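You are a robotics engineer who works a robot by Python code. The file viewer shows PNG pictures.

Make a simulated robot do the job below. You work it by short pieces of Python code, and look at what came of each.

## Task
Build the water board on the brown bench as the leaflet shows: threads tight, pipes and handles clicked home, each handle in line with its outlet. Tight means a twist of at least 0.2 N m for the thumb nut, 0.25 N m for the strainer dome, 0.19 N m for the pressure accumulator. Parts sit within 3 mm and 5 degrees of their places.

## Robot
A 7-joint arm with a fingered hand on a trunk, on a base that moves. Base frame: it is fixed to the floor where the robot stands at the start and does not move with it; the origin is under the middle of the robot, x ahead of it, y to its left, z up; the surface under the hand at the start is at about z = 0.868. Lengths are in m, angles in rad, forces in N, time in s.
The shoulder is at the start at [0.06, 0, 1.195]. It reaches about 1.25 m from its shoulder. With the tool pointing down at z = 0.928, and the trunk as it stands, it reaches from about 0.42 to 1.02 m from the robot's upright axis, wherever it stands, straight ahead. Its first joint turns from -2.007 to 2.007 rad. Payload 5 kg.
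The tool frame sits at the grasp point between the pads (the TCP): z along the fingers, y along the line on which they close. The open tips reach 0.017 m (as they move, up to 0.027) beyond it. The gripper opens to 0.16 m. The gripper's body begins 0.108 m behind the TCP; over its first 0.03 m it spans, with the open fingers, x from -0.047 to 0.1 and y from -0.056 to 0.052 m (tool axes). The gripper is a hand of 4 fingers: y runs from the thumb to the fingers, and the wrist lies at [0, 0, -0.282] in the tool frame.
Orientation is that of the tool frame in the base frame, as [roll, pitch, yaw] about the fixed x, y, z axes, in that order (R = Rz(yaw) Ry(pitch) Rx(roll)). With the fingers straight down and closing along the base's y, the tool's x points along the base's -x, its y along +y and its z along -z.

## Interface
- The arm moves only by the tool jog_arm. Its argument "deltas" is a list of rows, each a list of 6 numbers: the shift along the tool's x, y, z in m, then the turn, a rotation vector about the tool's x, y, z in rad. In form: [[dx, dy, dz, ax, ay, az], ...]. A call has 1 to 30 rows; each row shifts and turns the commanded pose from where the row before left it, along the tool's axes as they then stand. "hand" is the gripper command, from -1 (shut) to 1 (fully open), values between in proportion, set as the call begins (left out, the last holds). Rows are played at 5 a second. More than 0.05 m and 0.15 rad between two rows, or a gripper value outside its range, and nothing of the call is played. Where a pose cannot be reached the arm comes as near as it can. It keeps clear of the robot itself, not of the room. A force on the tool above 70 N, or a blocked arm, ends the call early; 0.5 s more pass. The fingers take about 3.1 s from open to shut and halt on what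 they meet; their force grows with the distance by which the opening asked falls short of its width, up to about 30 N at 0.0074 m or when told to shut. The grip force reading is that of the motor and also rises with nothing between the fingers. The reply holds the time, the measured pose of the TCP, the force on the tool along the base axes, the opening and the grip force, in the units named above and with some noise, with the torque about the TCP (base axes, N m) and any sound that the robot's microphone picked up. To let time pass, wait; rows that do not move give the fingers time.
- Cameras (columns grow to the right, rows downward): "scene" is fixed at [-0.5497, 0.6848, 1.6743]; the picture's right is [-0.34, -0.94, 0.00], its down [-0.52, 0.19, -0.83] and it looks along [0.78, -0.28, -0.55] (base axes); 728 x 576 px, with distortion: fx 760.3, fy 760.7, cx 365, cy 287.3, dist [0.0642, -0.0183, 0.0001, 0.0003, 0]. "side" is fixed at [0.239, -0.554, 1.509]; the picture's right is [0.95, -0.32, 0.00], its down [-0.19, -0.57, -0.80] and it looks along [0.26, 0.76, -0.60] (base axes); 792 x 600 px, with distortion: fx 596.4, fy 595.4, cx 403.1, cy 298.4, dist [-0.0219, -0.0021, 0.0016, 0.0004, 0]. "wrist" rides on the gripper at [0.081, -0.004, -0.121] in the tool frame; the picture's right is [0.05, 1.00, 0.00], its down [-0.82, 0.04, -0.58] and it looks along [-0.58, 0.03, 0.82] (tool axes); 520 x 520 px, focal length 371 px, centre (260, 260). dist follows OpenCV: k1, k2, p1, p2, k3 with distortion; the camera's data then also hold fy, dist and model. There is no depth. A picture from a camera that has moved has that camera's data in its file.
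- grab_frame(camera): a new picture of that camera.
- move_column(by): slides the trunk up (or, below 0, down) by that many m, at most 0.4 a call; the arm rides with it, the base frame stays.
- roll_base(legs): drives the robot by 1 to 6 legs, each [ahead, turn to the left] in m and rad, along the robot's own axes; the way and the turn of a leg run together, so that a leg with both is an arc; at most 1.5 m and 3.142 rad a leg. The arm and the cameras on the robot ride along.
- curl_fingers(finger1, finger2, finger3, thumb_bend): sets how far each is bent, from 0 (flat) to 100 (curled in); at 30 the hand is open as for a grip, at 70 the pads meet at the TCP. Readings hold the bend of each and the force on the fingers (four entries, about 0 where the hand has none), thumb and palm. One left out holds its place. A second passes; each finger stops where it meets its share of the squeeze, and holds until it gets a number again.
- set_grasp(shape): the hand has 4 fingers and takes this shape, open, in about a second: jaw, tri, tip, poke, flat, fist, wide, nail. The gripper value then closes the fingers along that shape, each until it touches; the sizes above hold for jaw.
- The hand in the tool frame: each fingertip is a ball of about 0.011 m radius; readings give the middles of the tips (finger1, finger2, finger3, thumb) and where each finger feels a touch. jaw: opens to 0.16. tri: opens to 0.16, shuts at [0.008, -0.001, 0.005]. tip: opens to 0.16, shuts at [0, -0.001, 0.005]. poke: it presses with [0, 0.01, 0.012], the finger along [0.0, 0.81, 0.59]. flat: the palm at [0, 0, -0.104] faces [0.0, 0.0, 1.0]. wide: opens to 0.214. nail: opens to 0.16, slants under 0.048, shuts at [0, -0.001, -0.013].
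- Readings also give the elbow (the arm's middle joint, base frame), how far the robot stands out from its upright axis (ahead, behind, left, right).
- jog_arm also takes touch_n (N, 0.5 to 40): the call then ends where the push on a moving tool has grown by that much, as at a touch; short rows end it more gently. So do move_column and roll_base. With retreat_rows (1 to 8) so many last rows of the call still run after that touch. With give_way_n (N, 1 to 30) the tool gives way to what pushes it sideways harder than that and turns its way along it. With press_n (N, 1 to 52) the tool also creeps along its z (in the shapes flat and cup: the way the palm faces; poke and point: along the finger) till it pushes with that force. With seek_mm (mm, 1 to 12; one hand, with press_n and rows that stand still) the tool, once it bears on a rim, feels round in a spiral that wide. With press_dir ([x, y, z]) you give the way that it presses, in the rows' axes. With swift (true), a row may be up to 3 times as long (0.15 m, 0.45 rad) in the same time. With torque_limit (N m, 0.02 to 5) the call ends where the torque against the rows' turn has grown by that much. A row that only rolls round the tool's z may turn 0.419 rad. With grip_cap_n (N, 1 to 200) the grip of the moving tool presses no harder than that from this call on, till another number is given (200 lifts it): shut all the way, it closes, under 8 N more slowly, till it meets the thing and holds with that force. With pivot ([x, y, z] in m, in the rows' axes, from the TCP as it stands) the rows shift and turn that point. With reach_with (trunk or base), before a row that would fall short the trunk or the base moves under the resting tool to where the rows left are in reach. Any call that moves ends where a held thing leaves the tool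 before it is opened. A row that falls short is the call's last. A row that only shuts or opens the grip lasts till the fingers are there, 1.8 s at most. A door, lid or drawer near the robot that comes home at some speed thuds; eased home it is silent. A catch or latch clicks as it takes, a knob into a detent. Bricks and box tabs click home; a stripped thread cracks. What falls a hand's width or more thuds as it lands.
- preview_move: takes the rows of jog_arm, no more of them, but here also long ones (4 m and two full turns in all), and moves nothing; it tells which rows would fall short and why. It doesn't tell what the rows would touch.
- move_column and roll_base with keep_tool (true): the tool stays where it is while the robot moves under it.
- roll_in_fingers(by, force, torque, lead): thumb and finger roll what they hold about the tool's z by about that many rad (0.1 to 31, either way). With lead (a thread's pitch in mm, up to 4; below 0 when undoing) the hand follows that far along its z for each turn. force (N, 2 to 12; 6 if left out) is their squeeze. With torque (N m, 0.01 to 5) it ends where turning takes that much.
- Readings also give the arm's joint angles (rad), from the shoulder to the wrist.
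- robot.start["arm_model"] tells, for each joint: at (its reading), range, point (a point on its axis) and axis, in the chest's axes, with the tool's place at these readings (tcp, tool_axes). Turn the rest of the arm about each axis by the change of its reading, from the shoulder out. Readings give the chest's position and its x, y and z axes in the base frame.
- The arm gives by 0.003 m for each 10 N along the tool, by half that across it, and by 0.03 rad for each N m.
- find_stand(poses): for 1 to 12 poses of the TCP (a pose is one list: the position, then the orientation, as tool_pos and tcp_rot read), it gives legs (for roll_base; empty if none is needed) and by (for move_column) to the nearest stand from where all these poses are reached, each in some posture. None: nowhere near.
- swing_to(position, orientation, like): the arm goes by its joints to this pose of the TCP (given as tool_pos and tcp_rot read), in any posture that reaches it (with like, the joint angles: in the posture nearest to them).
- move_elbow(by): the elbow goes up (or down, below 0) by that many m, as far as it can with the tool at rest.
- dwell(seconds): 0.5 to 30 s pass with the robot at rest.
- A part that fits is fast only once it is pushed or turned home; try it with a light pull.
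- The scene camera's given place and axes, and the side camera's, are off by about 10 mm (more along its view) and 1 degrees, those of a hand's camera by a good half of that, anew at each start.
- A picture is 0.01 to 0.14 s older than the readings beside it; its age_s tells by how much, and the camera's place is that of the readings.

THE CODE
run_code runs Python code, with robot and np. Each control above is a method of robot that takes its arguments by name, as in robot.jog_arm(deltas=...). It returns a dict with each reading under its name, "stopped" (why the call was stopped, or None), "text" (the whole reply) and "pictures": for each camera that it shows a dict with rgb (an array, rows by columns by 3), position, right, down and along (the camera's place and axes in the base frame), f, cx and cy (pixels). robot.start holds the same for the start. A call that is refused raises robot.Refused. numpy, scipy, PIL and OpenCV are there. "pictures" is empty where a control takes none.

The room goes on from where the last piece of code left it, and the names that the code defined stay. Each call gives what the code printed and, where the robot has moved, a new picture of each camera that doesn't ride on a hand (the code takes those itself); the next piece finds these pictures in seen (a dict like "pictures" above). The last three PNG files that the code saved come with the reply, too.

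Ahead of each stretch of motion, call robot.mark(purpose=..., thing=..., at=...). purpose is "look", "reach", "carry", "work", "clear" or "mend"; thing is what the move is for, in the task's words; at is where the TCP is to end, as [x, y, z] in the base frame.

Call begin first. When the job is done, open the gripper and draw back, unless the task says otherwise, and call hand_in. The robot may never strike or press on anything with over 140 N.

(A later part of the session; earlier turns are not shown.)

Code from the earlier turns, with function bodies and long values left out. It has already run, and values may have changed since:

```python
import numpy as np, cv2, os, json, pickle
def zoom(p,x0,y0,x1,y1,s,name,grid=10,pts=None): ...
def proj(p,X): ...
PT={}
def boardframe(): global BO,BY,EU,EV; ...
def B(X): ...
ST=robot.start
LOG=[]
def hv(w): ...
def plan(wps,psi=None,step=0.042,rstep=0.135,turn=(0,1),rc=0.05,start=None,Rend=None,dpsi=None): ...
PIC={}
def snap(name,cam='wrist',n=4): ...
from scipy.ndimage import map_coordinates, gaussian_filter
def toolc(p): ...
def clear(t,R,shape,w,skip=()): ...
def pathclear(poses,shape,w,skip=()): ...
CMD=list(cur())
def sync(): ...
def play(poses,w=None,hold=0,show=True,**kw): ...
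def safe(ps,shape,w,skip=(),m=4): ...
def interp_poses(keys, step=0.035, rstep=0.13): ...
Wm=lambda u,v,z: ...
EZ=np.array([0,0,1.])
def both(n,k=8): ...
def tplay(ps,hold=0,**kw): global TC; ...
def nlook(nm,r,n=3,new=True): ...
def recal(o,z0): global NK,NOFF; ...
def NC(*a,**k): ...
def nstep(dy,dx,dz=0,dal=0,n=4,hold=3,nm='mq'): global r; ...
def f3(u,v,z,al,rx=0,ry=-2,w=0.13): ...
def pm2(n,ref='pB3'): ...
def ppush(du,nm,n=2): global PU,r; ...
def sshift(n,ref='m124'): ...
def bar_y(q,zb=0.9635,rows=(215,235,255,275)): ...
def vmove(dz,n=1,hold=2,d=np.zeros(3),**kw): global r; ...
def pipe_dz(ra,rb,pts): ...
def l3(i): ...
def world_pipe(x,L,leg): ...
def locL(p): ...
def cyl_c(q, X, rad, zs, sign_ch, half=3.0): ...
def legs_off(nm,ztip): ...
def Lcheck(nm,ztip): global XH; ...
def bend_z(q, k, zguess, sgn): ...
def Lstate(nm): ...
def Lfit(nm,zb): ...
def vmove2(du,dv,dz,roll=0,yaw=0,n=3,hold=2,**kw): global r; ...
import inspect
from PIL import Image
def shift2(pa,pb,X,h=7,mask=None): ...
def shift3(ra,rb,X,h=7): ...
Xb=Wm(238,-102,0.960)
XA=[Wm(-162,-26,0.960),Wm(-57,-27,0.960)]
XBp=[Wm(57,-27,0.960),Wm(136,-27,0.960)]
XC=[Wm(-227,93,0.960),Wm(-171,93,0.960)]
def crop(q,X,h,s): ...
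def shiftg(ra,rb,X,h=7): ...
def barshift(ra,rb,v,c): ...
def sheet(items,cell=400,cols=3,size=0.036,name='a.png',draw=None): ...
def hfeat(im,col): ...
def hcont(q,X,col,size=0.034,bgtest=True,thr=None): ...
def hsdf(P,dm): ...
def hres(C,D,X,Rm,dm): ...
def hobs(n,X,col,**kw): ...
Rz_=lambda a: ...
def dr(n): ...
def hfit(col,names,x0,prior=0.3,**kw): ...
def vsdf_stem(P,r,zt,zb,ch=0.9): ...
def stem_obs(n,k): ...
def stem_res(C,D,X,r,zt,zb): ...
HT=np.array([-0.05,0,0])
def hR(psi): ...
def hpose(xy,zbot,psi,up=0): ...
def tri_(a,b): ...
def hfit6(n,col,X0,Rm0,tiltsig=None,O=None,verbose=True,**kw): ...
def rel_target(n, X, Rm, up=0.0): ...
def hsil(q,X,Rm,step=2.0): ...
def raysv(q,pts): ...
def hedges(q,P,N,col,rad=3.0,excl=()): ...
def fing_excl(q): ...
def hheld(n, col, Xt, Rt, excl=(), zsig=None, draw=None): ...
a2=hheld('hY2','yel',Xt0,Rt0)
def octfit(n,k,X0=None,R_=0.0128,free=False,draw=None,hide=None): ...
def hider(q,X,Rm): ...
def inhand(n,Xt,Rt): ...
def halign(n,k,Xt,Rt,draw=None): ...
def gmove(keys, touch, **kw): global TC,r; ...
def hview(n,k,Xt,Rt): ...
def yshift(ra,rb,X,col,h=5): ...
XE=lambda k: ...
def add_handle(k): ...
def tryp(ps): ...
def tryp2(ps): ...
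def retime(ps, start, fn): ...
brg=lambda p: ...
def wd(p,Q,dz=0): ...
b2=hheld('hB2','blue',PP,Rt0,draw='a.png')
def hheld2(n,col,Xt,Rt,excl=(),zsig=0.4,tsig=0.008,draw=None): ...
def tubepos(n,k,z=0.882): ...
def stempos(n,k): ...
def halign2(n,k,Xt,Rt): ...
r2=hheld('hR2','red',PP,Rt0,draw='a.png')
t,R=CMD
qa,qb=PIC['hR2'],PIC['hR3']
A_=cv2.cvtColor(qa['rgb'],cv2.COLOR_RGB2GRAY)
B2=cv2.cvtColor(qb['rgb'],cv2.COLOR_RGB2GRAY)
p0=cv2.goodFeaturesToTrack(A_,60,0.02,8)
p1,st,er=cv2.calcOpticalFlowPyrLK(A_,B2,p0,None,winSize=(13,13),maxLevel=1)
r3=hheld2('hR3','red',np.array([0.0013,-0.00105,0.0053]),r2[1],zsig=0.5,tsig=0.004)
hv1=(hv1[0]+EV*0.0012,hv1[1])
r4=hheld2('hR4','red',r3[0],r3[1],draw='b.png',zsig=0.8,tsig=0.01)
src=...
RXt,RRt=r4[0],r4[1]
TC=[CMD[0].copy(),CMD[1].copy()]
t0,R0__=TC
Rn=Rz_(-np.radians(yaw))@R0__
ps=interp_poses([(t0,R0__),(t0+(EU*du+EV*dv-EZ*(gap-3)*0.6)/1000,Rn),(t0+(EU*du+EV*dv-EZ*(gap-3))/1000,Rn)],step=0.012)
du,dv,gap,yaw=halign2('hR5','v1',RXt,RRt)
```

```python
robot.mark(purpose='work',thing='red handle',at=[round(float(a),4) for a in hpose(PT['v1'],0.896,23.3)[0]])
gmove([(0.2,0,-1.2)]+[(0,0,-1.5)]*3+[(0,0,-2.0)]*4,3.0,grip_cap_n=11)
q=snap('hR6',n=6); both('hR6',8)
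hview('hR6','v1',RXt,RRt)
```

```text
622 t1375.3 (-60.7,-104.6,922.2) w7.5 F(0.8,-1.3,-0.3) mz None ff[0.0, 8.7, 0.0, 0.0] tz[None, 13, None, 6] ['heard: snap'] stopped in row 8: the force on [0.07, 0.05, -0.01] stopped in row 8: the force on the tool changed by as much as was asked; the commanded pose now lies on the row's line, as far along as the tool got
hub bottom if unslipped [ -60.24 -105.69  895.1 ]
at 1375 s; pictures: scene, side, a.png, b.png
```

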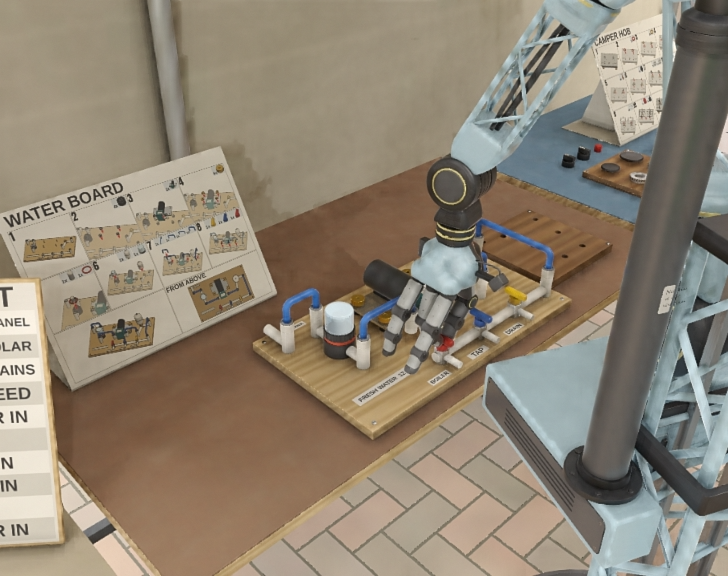

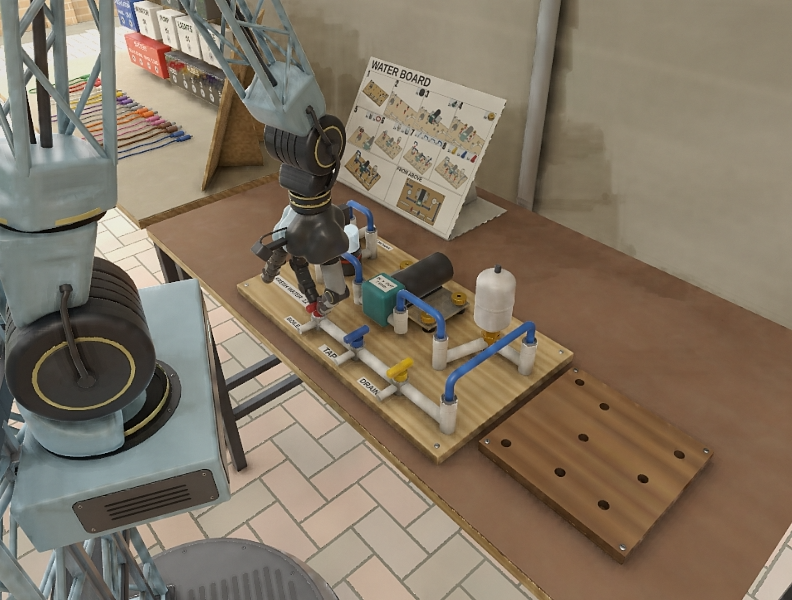

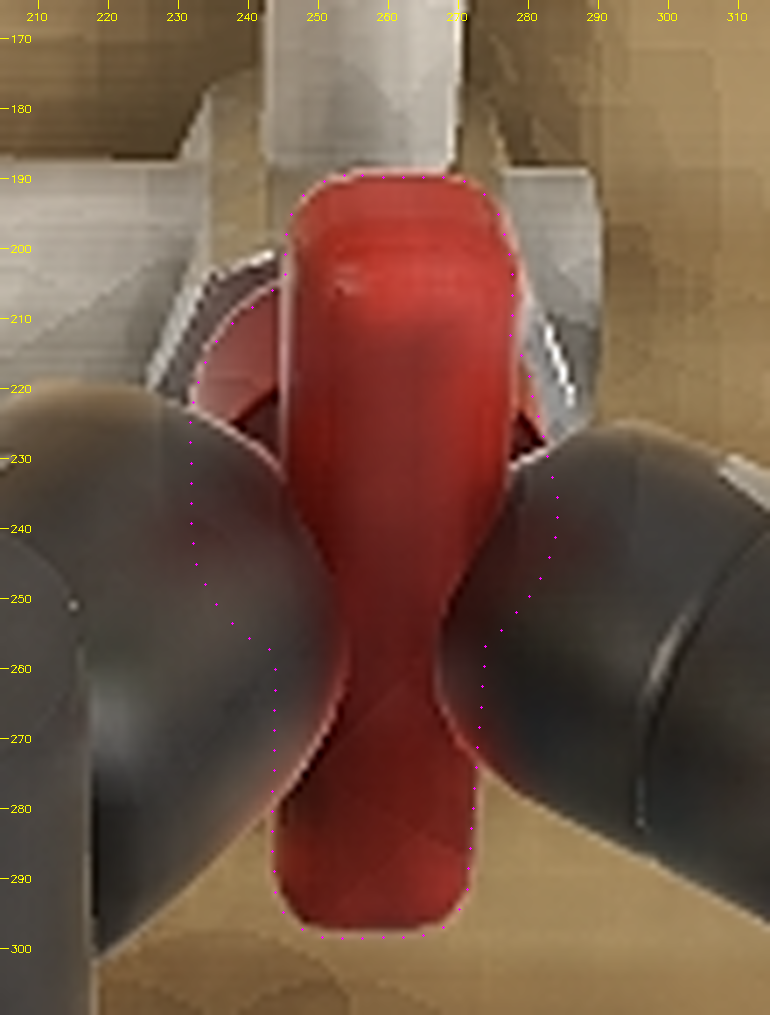

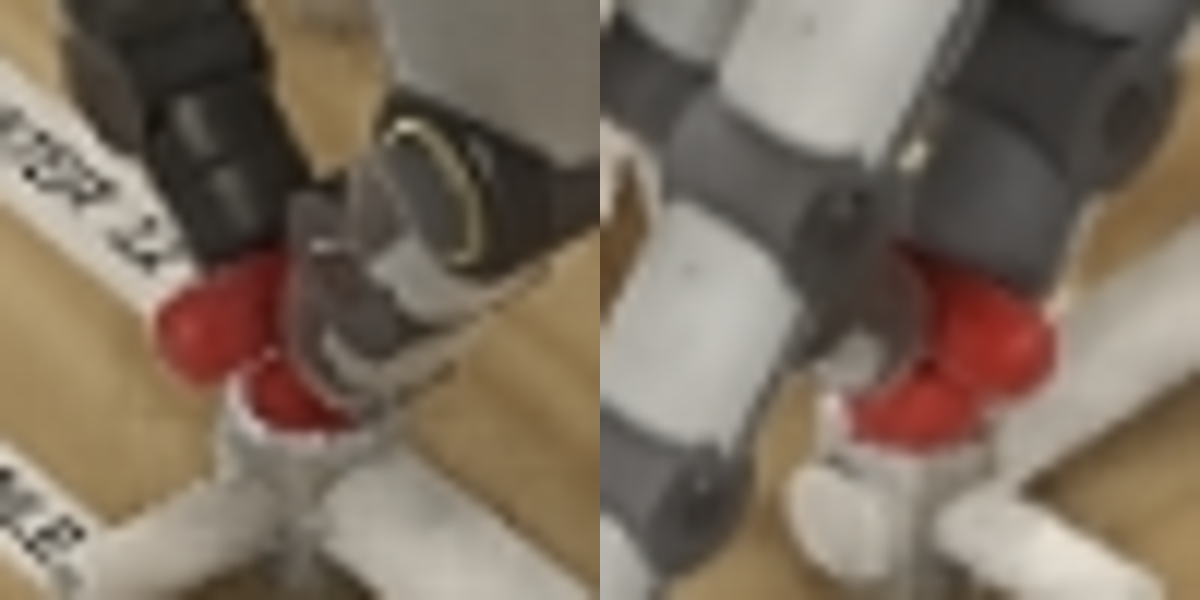

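```python
vmove2(0.2,-0.4,-5.0,n=2,hold=2,grip_cap_n=13)
both('hR7',8); print(yshift('hR6','hR7',XE('v1'),'red'),ST['joint angles'][3])
Fz=ST['mean force'][2]
if Fz>7:
    vmove2(0,0,(Fz+3.2)/2.4,n=2,hold=3)
    both('hR8',8); print(yshift('hR6','hR8',XE('v1'),'red'))
```

```text
623 t1376.2 (-60.7,-104.6,921.8) w7.1 F(0.7,-0.4,12.6) mz 13.14 ff[0.1, 16.7, 0.1, 0.0] tz[None, 16, None, 6] []  [0.19, 0.11, 0.02]
(array([-0.32, -0.22,  0.04]), 0.04) 2.543
624 t1377.3 (-60.3,-103.9,922.4) w4.6 F(2.5,0.7,-3.6) mz -4.07 ff[0.0, 9.0, 0.0, 0.1] tz[None, 16, None, 4] []  [0.05, -0.02, 0.0]
(array([-0.29, -0.21,  0.05]), 0.06)
at 1377 s; pictures: scene, side
```

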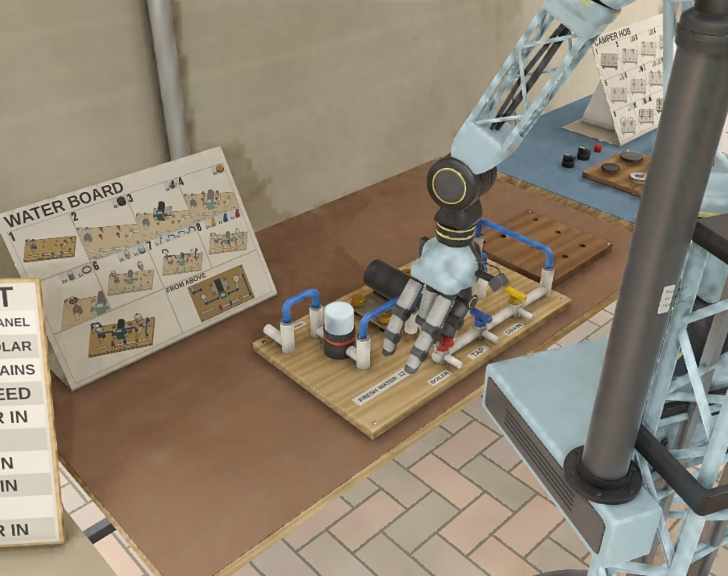

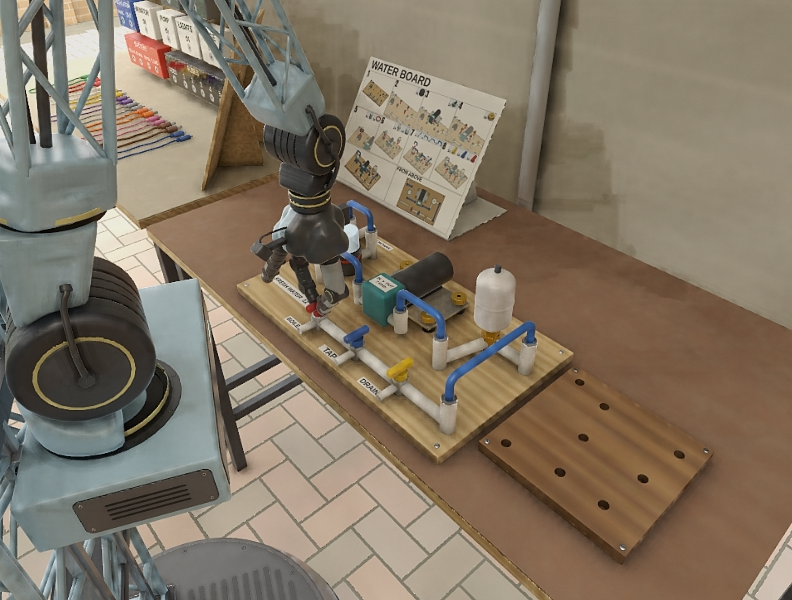

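```python
robot.mark(purpose='clear',thing='red handle',at=[round(float(a),4) for a in Wm(-60,-125,1.12)])
vmove2(0.5,0,-1.0,n=1,hold=4,hand=hv(0.03))
q=snap('hR9',n=6); both('hR9',8); print(yshift('hR8','hR9',XE('v1'),'red'))
Image.fromarray(q['rgb'][130:390,130:390]).resize((1040,1040),Image.LANCZOS).save('a.png')
r9=hheld2('hR9','red',RXt,RRt,zsig=2,tsig=0.05); print(np.round(tubepos('hR9','v1'),2))
add_handle('v1'); sync(); t,R=CMD
for end in [Wm(-60,-107,1.13),Wm(-40,-95,1.15),Wm(-20,-90,1.16)]:
    ps=plan([t+EZ*0.06,end],psi=23.3,start=tuple(CMD),step=0.04,turn=(0.3,1))
    print(len(ps),[clear(*p,'tip',min(0.16,0.03+0.012*(i+2))) for i,p in enumerate(ps)],tryp2(ps))
```

```text
625 t1378.8 (-58.8,-105.8,922.7) w28.7 F(0.0,1.1,0.0) mz -0.31 ff[0.0, 0.0, 0.0, 0.0] tz[] []  [-0.01, -0.01, -0.02]
(array([ 1.46,  0.08, -0.42]), 0.11)
hR9 pinch in tool [ 1.78 -0.55  5.73] axis in tool [-0.008  0.052 -0.999] bias -0.21 res 0.10 n 170 | hub bottom B [ -60.38 -107.27  895.41] axis uv [-0.002  0.006] bar yaw vs v -0.2
[[ -60.43   12.02    0.03]
 [-107.95   17.1     1.33]]
7 [(24.5, 'hv1'), (32.3, 'pipeA'), (49.4, 'pipeA'), (75.7, 'pipeA'), (105.5, 'pipeA'), (136.8, 'pipeA'), (152.7, 'pipeA')] every row is in reach
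7 [(25.4, 'hv1'), (33.2, 'pipeA'), (53.9, 'pipeA'), (83.6, 'pipeA'), (116.8, 'pipeA'), (151.4, 'pipeA'), (169.0, 'pipeA')] every row is in reach
8 [(24.4, 'hv1'), (31.5, 'pipeA'), (47.3, 'pipeA'), (72.1, 'pipeA'), (100.6, 'pipeA'), (130.9, 'pipeA'), (162.1, 'pipeA'), (177.8, 'pipeA')] every row is in reach
at 1379 s; pictures: scene, side, a.png
```

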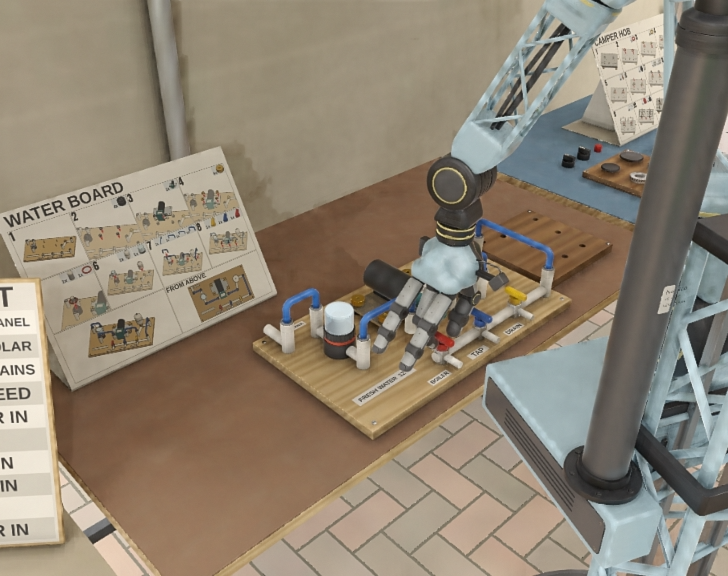

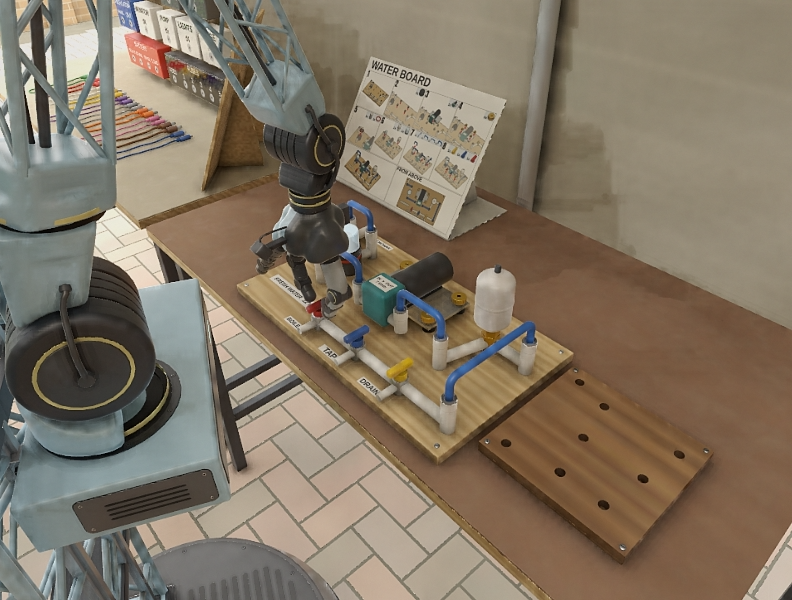

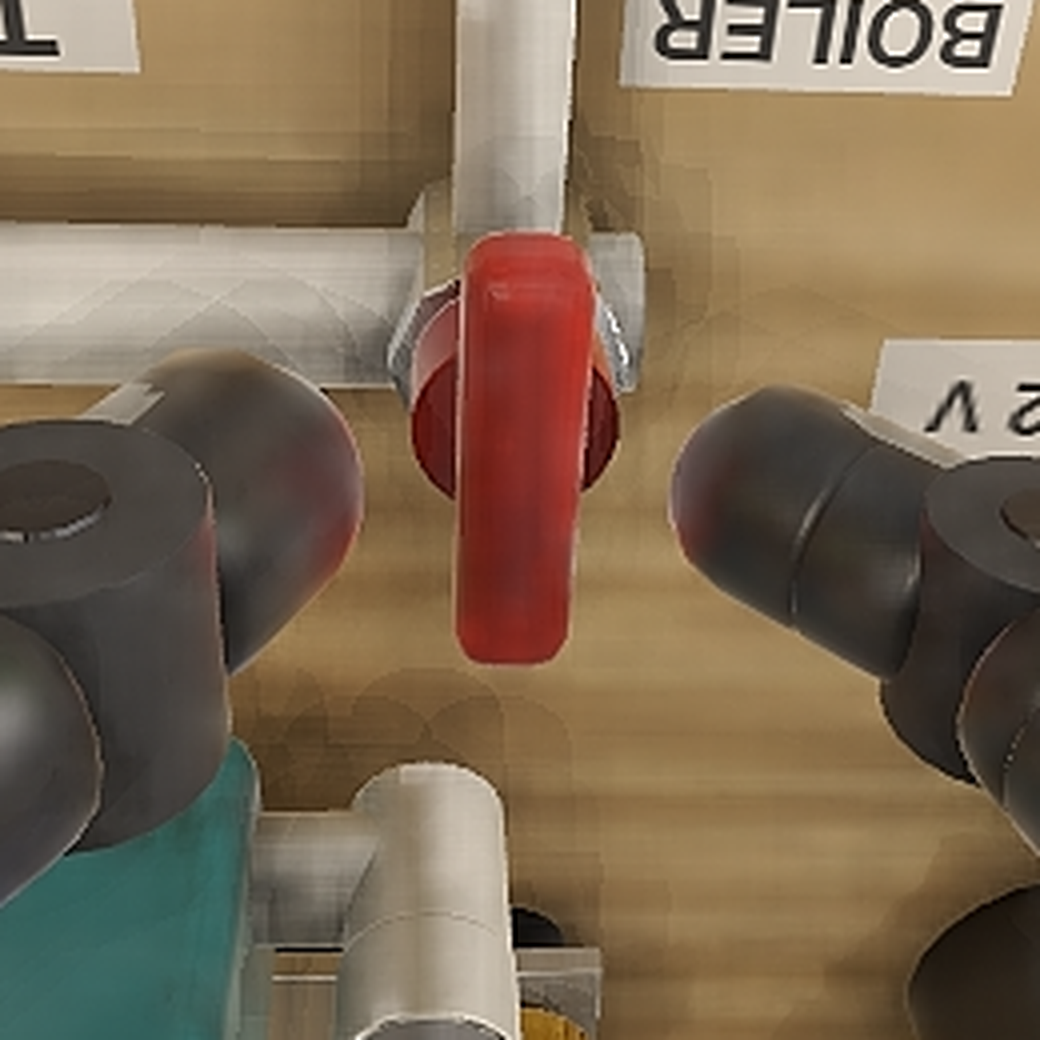

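```python
end=Wm(-40,-95,1.16)
robot.mark(purpose='clear',thing='water board',at=[round(float(a),4) for a in end])
ps=plan([t+EZ*0.06,end],psi=23.3,start=tuple(CMD),step=0.03,turn=(0.3,1))
print(len(ps),min(clear(*p,'tip',min(0.16,0.03+0.012*(i+2))) for i,p in enumerate(ps)))
play(ps,w=0.16,hold=4,show=False); print(l3(len(LOG)-1))
q=snap('fin',n=6); both('fin',10)
Image.fromarray(q['rgb']).resize((1040,1040),Image.LANCZOS).save('a.png')
zoom(PIC['fins'],230,185,590,475,3,'b.png',grid=0); zoom(PIC['finc'],240,190,590,445,3,'c.png',grid=0)
for nm,X_ in [('A',XA[0]),('A2',XA[1]),('Bl',XBp[0]),('Br',XBp[1]),('C',XC[0]),('C2',XC[1]),('L',Xb),('Lfar',Wm(238,58,0.960))]: print(nm,shift3('hY0','fin',X_,6))
print('yel',yshift('hB1','fin',XE('v3'),'yel'),'blue',yshift('hR1','fin',XE('v2'),'blue'))
```

```text
9 (23.3, 'hv1')
626 t1385.3 (-41.6,-93.8,1159.5) w159.6 F(-0.3,-0.6,-0.7) mz 0.31 ff[0.0, 0.0, 0.1, 0.1] tz[] [] 
A (array([ 0.  ,  0.  , -0.06]), 0.0)
A2 (array([ 0.06,  0.01, -0.09]), 0.02)
Bl (array([ 0.17,  0.15, -0.07]), 0.02)
Br (array([-0.13,  0.09, -0.09]), 0.01)
C (array([0.03, 0.16, 0.03]), 0.08)
C2 (array([-0.01,  0.  , -0.03]), 0.04)
L (array([0.1 , 0.06, 0.17]), 0.21)
Lfar (array([ 0.1 ,  0.11, -0.1 ]), 0.1)
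yel (array([-0.09,  0.08, -0.21]), 0.04) blue (array([ 0.08,  0.  , -0.14]), 0.06)
at 1385 s; pictures: scene, side, a.png, b.png, c.png
```

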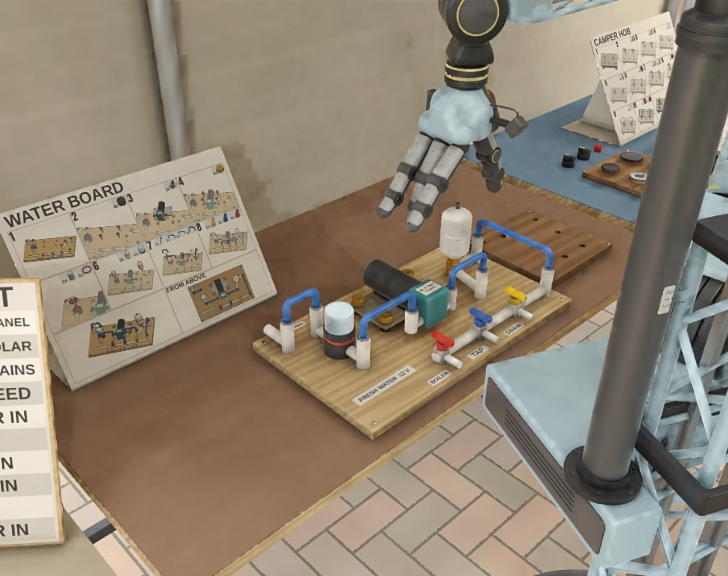

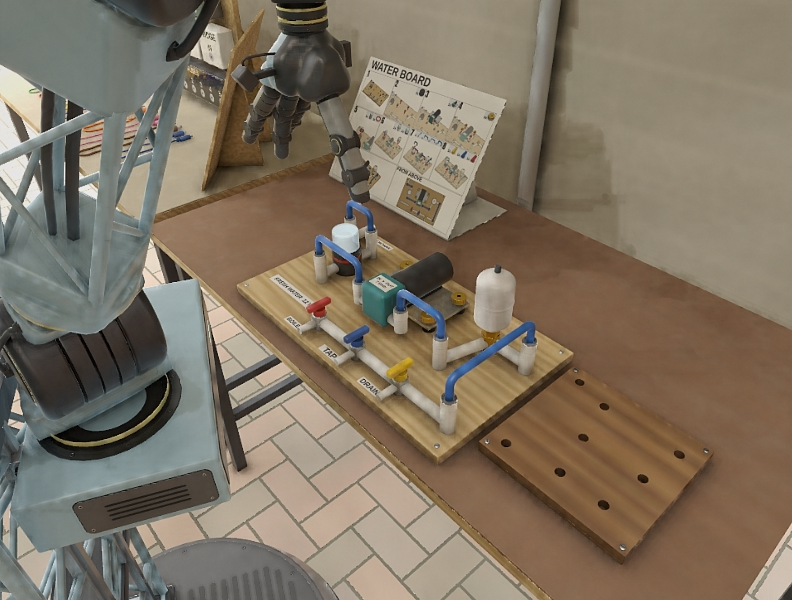

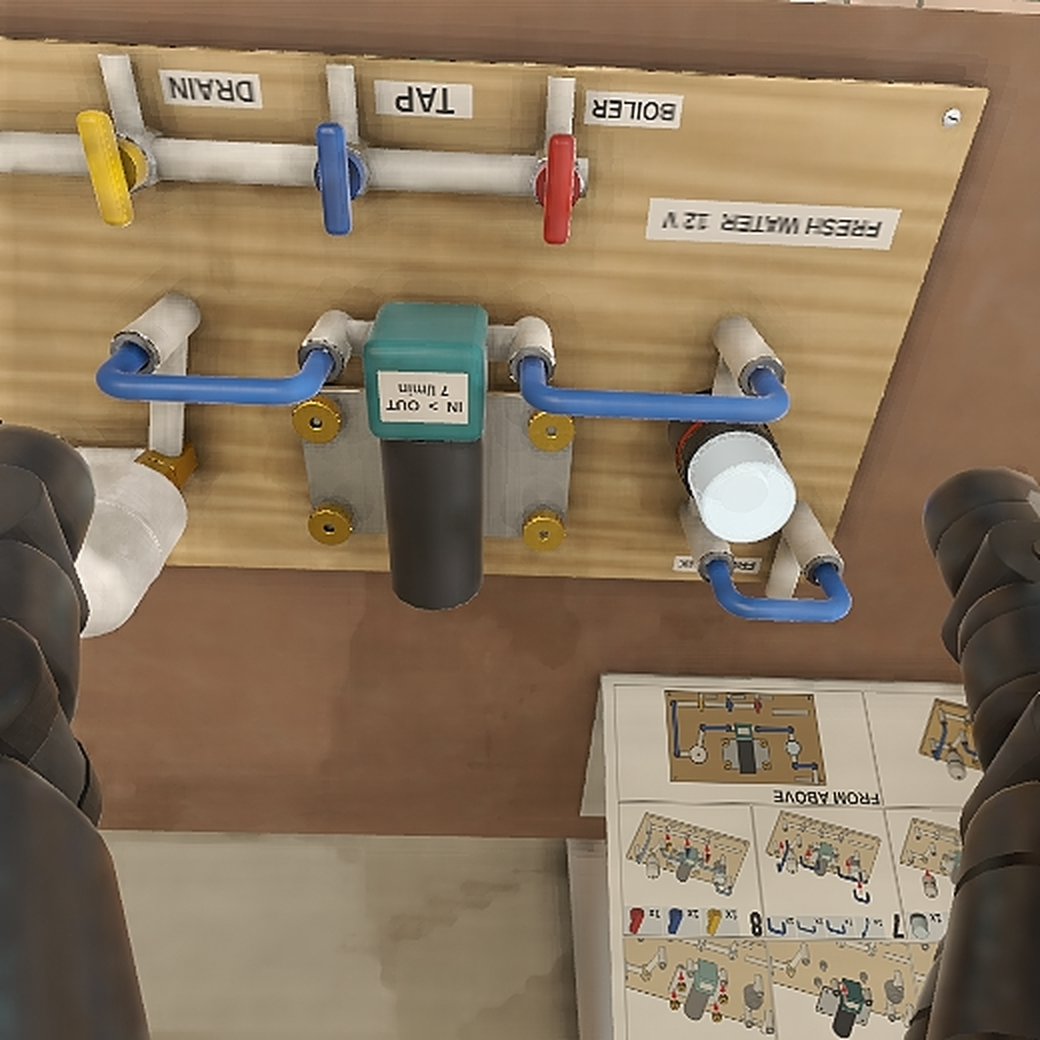

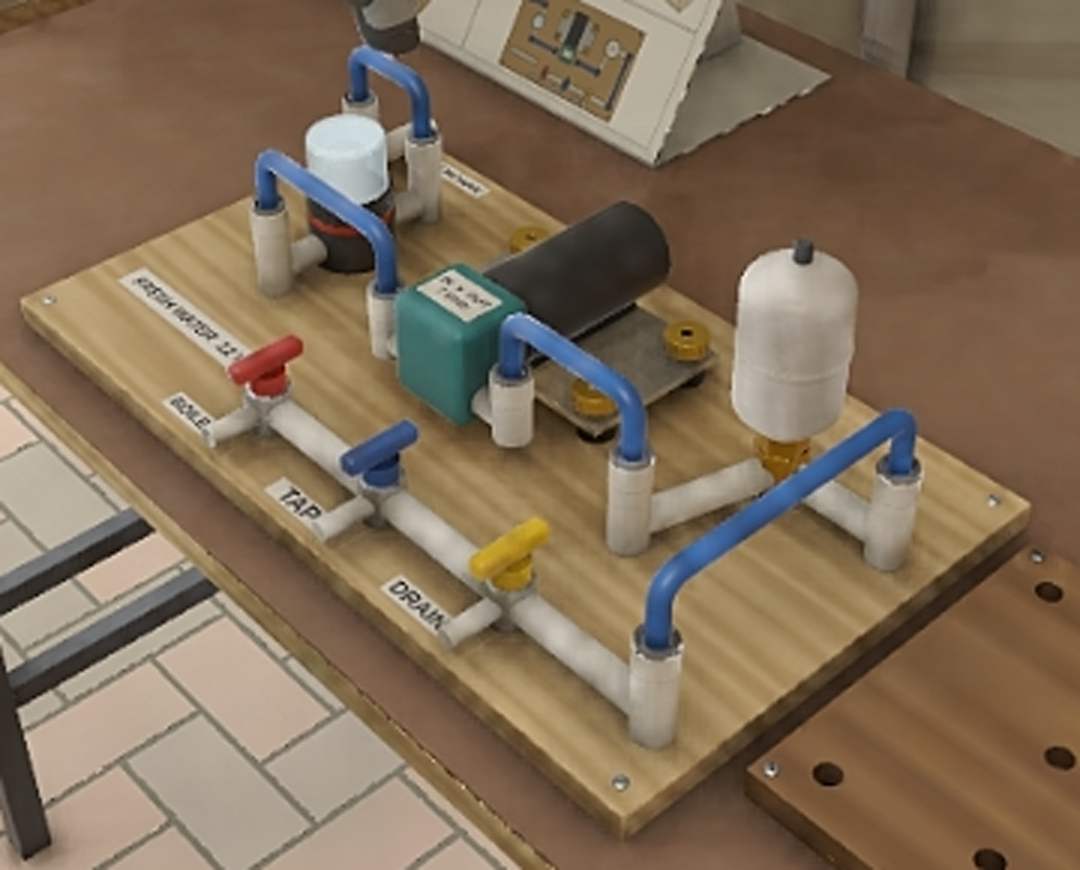

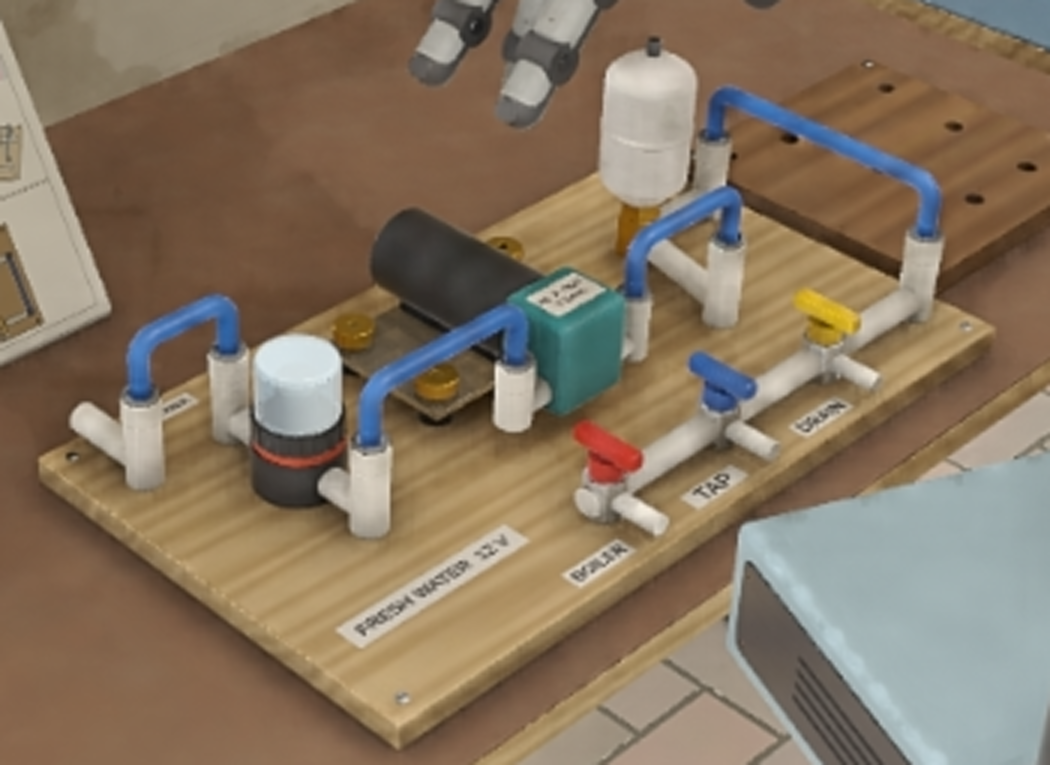

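```python
def bar_top(q,a,b_,s):
    d=(b_-a); d[2]=0; d/=np.linalg.norm(d); o=[]
    for ss in np.arange(s-0.003,s+0.0031,0.0015):
        X=np.r_[a[:2],0]+ss*d; zz=np.arange(0.949,0.985,0.0001); uv=proj(q,X+zz[:,None]*EZ); im=q['rgb'].astype(float)@np.array([-1,0,1.0])
        pr_=gaussian_filter(map_coordinates(im,[uv[:,1],uv[:,0]],order=3),4); j=np.argmax(pr_*(np.abs(zz-0.964)<0.006)); th=pr_[j]*0.3
        hi=j+np.argmax(pr_[j:]<th); lo=j-np.argmax(pr_[j::-1]<th); o.append((zz[hi]+zz[lo])/2)
    return round(float(np.median(o))*1000,1)
for nm,ka,kb in [('C','sTank','sStrIn'),('A','sStrOut','pL'),('B','pR2','sAccIn'),('L','sMan','sAccOut')]:
    print(nm,[[bar_top(PIC['fin'+c],PT[k1].copy(),PT[k2].copy(),0.022) for c in 'sc'] for k1,k2 in ((ka,kb),(kb,ka))])
q=PIC['fin']; tt,RR=toolc(q)
for col,k in [('red','v1'),('blue','v2'),('yel','v3')]:
    Xp=np.r_[PT[k][:2],0.896+0.0212]
    try: hheld2('fin',col,RR.T@(Xp-tt),RR.T@Rz_(np.radians(23.3)),zsig=0.5,tsig=0.01)
    except Exception as e: print(col,e)
print([k for k in PT if k.startswith('st') or k.startswith('n')])
items=[('fin',np.r_[PT[k][:2],0.897]) for k in ('stFL','stFR','stNL','stNR')]+[('fins',np.r_[PT[k][:2],0.893]) for k in ('stFL','stFR','stNL','stNR')]+[('finc',np.r_[PT[k][:2],0.893]) for k in ('stFL','stFR','stNL','stNR')]
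sheet(items,cell=300,cols=4,size=0.022)
for k in ('stFL','stFR','stNL','stNR'):
    print(k,B(PT[k]).round(1))
```

```text
C [[964.8, 964.4], [964.1, 964.5]]
A [[963.9, 964.0], [964.6, 963.9]]
B [[963.9, 963.5], [964.6, 963.9]]
L [[964.6, 964.3], [964.7, 963.5]]
fin pinch in tool [ 11.1   17.61 242.07] axis in tool [-0.001 -0.006 -1.   ] bias -0.32 res 0.14 n 83 | hub bottom B [ -60.48 -106.88  895.8 ] axis uv [0.008 0.002] bar yaw vs v -0.1
fin pinch in tool [ 10.91 -82.23 241.76] axis in tool [-0.001 -0.006 -1.   ] bias -0.30 res 0.13 n 88 | hub bottom B [  39.36 -107.2   895.91] axis uv [0.008 0.002] bar yaw vs v -0.6
fin pinch in tool [  10.8  -182.23  241.59] axis in tool [-0.002  0.001 -1.   ] bias -0.52 res 0.12 n 76 | hub bottom B [ 139.5  -107.61  895.89] axis uv [0.001 0.003] bar yaw vs v 0.0
['n1', 'n2', 'n3', 'n4', 'stFL', 'stFR', 'stNL', 'stNR', 'str', 'stFLb', 'stNLb', 'stNRl', 'nNR', 'nFR', 'nNL', 'nFL']
stFL [-66.   94.4 895.7]
stFR [ 66.3  94.3 895.8]
stNL [-66.1  22.  895.7]
stNR [ 65.8  22.4 895.8]
at 1385 s; pictures: a.png
```

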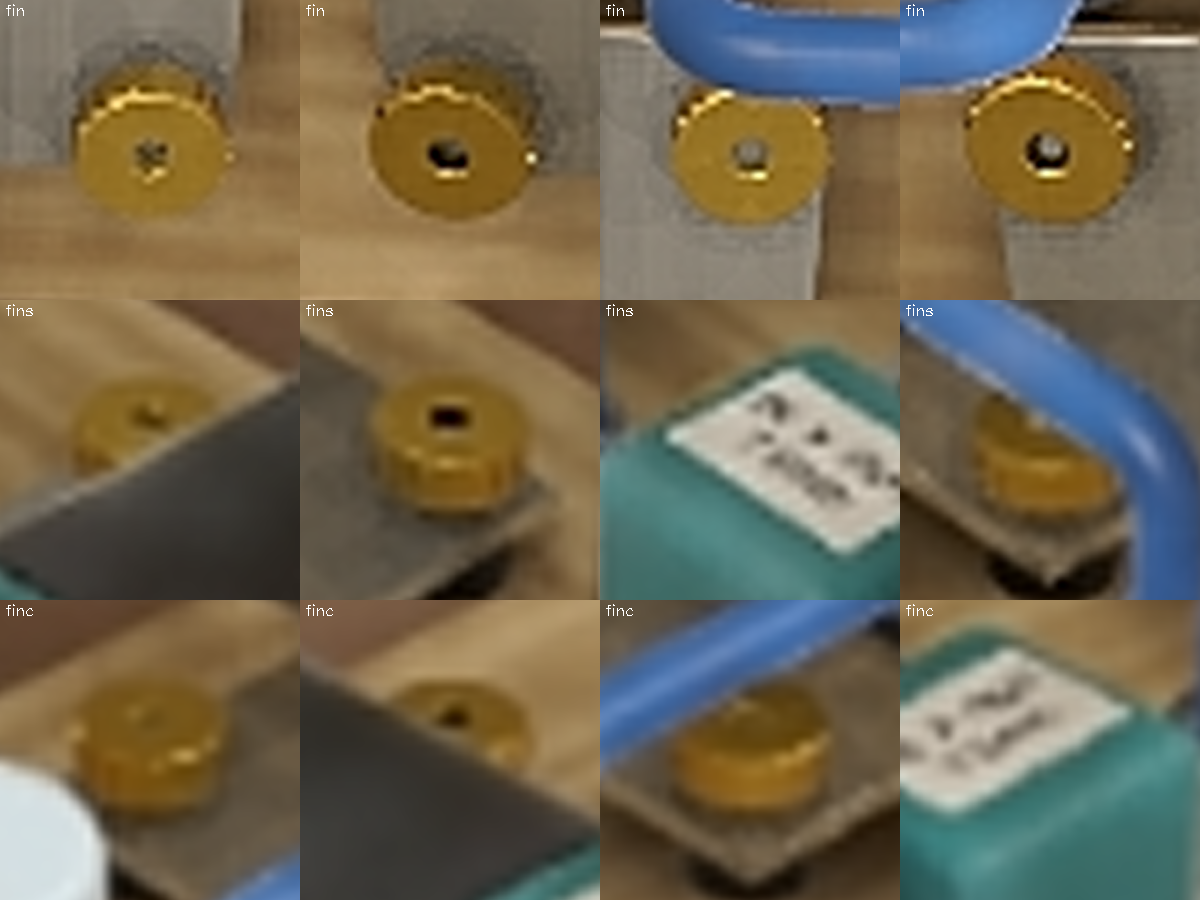

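Request:
hand_in()

```text
Handed in.
```

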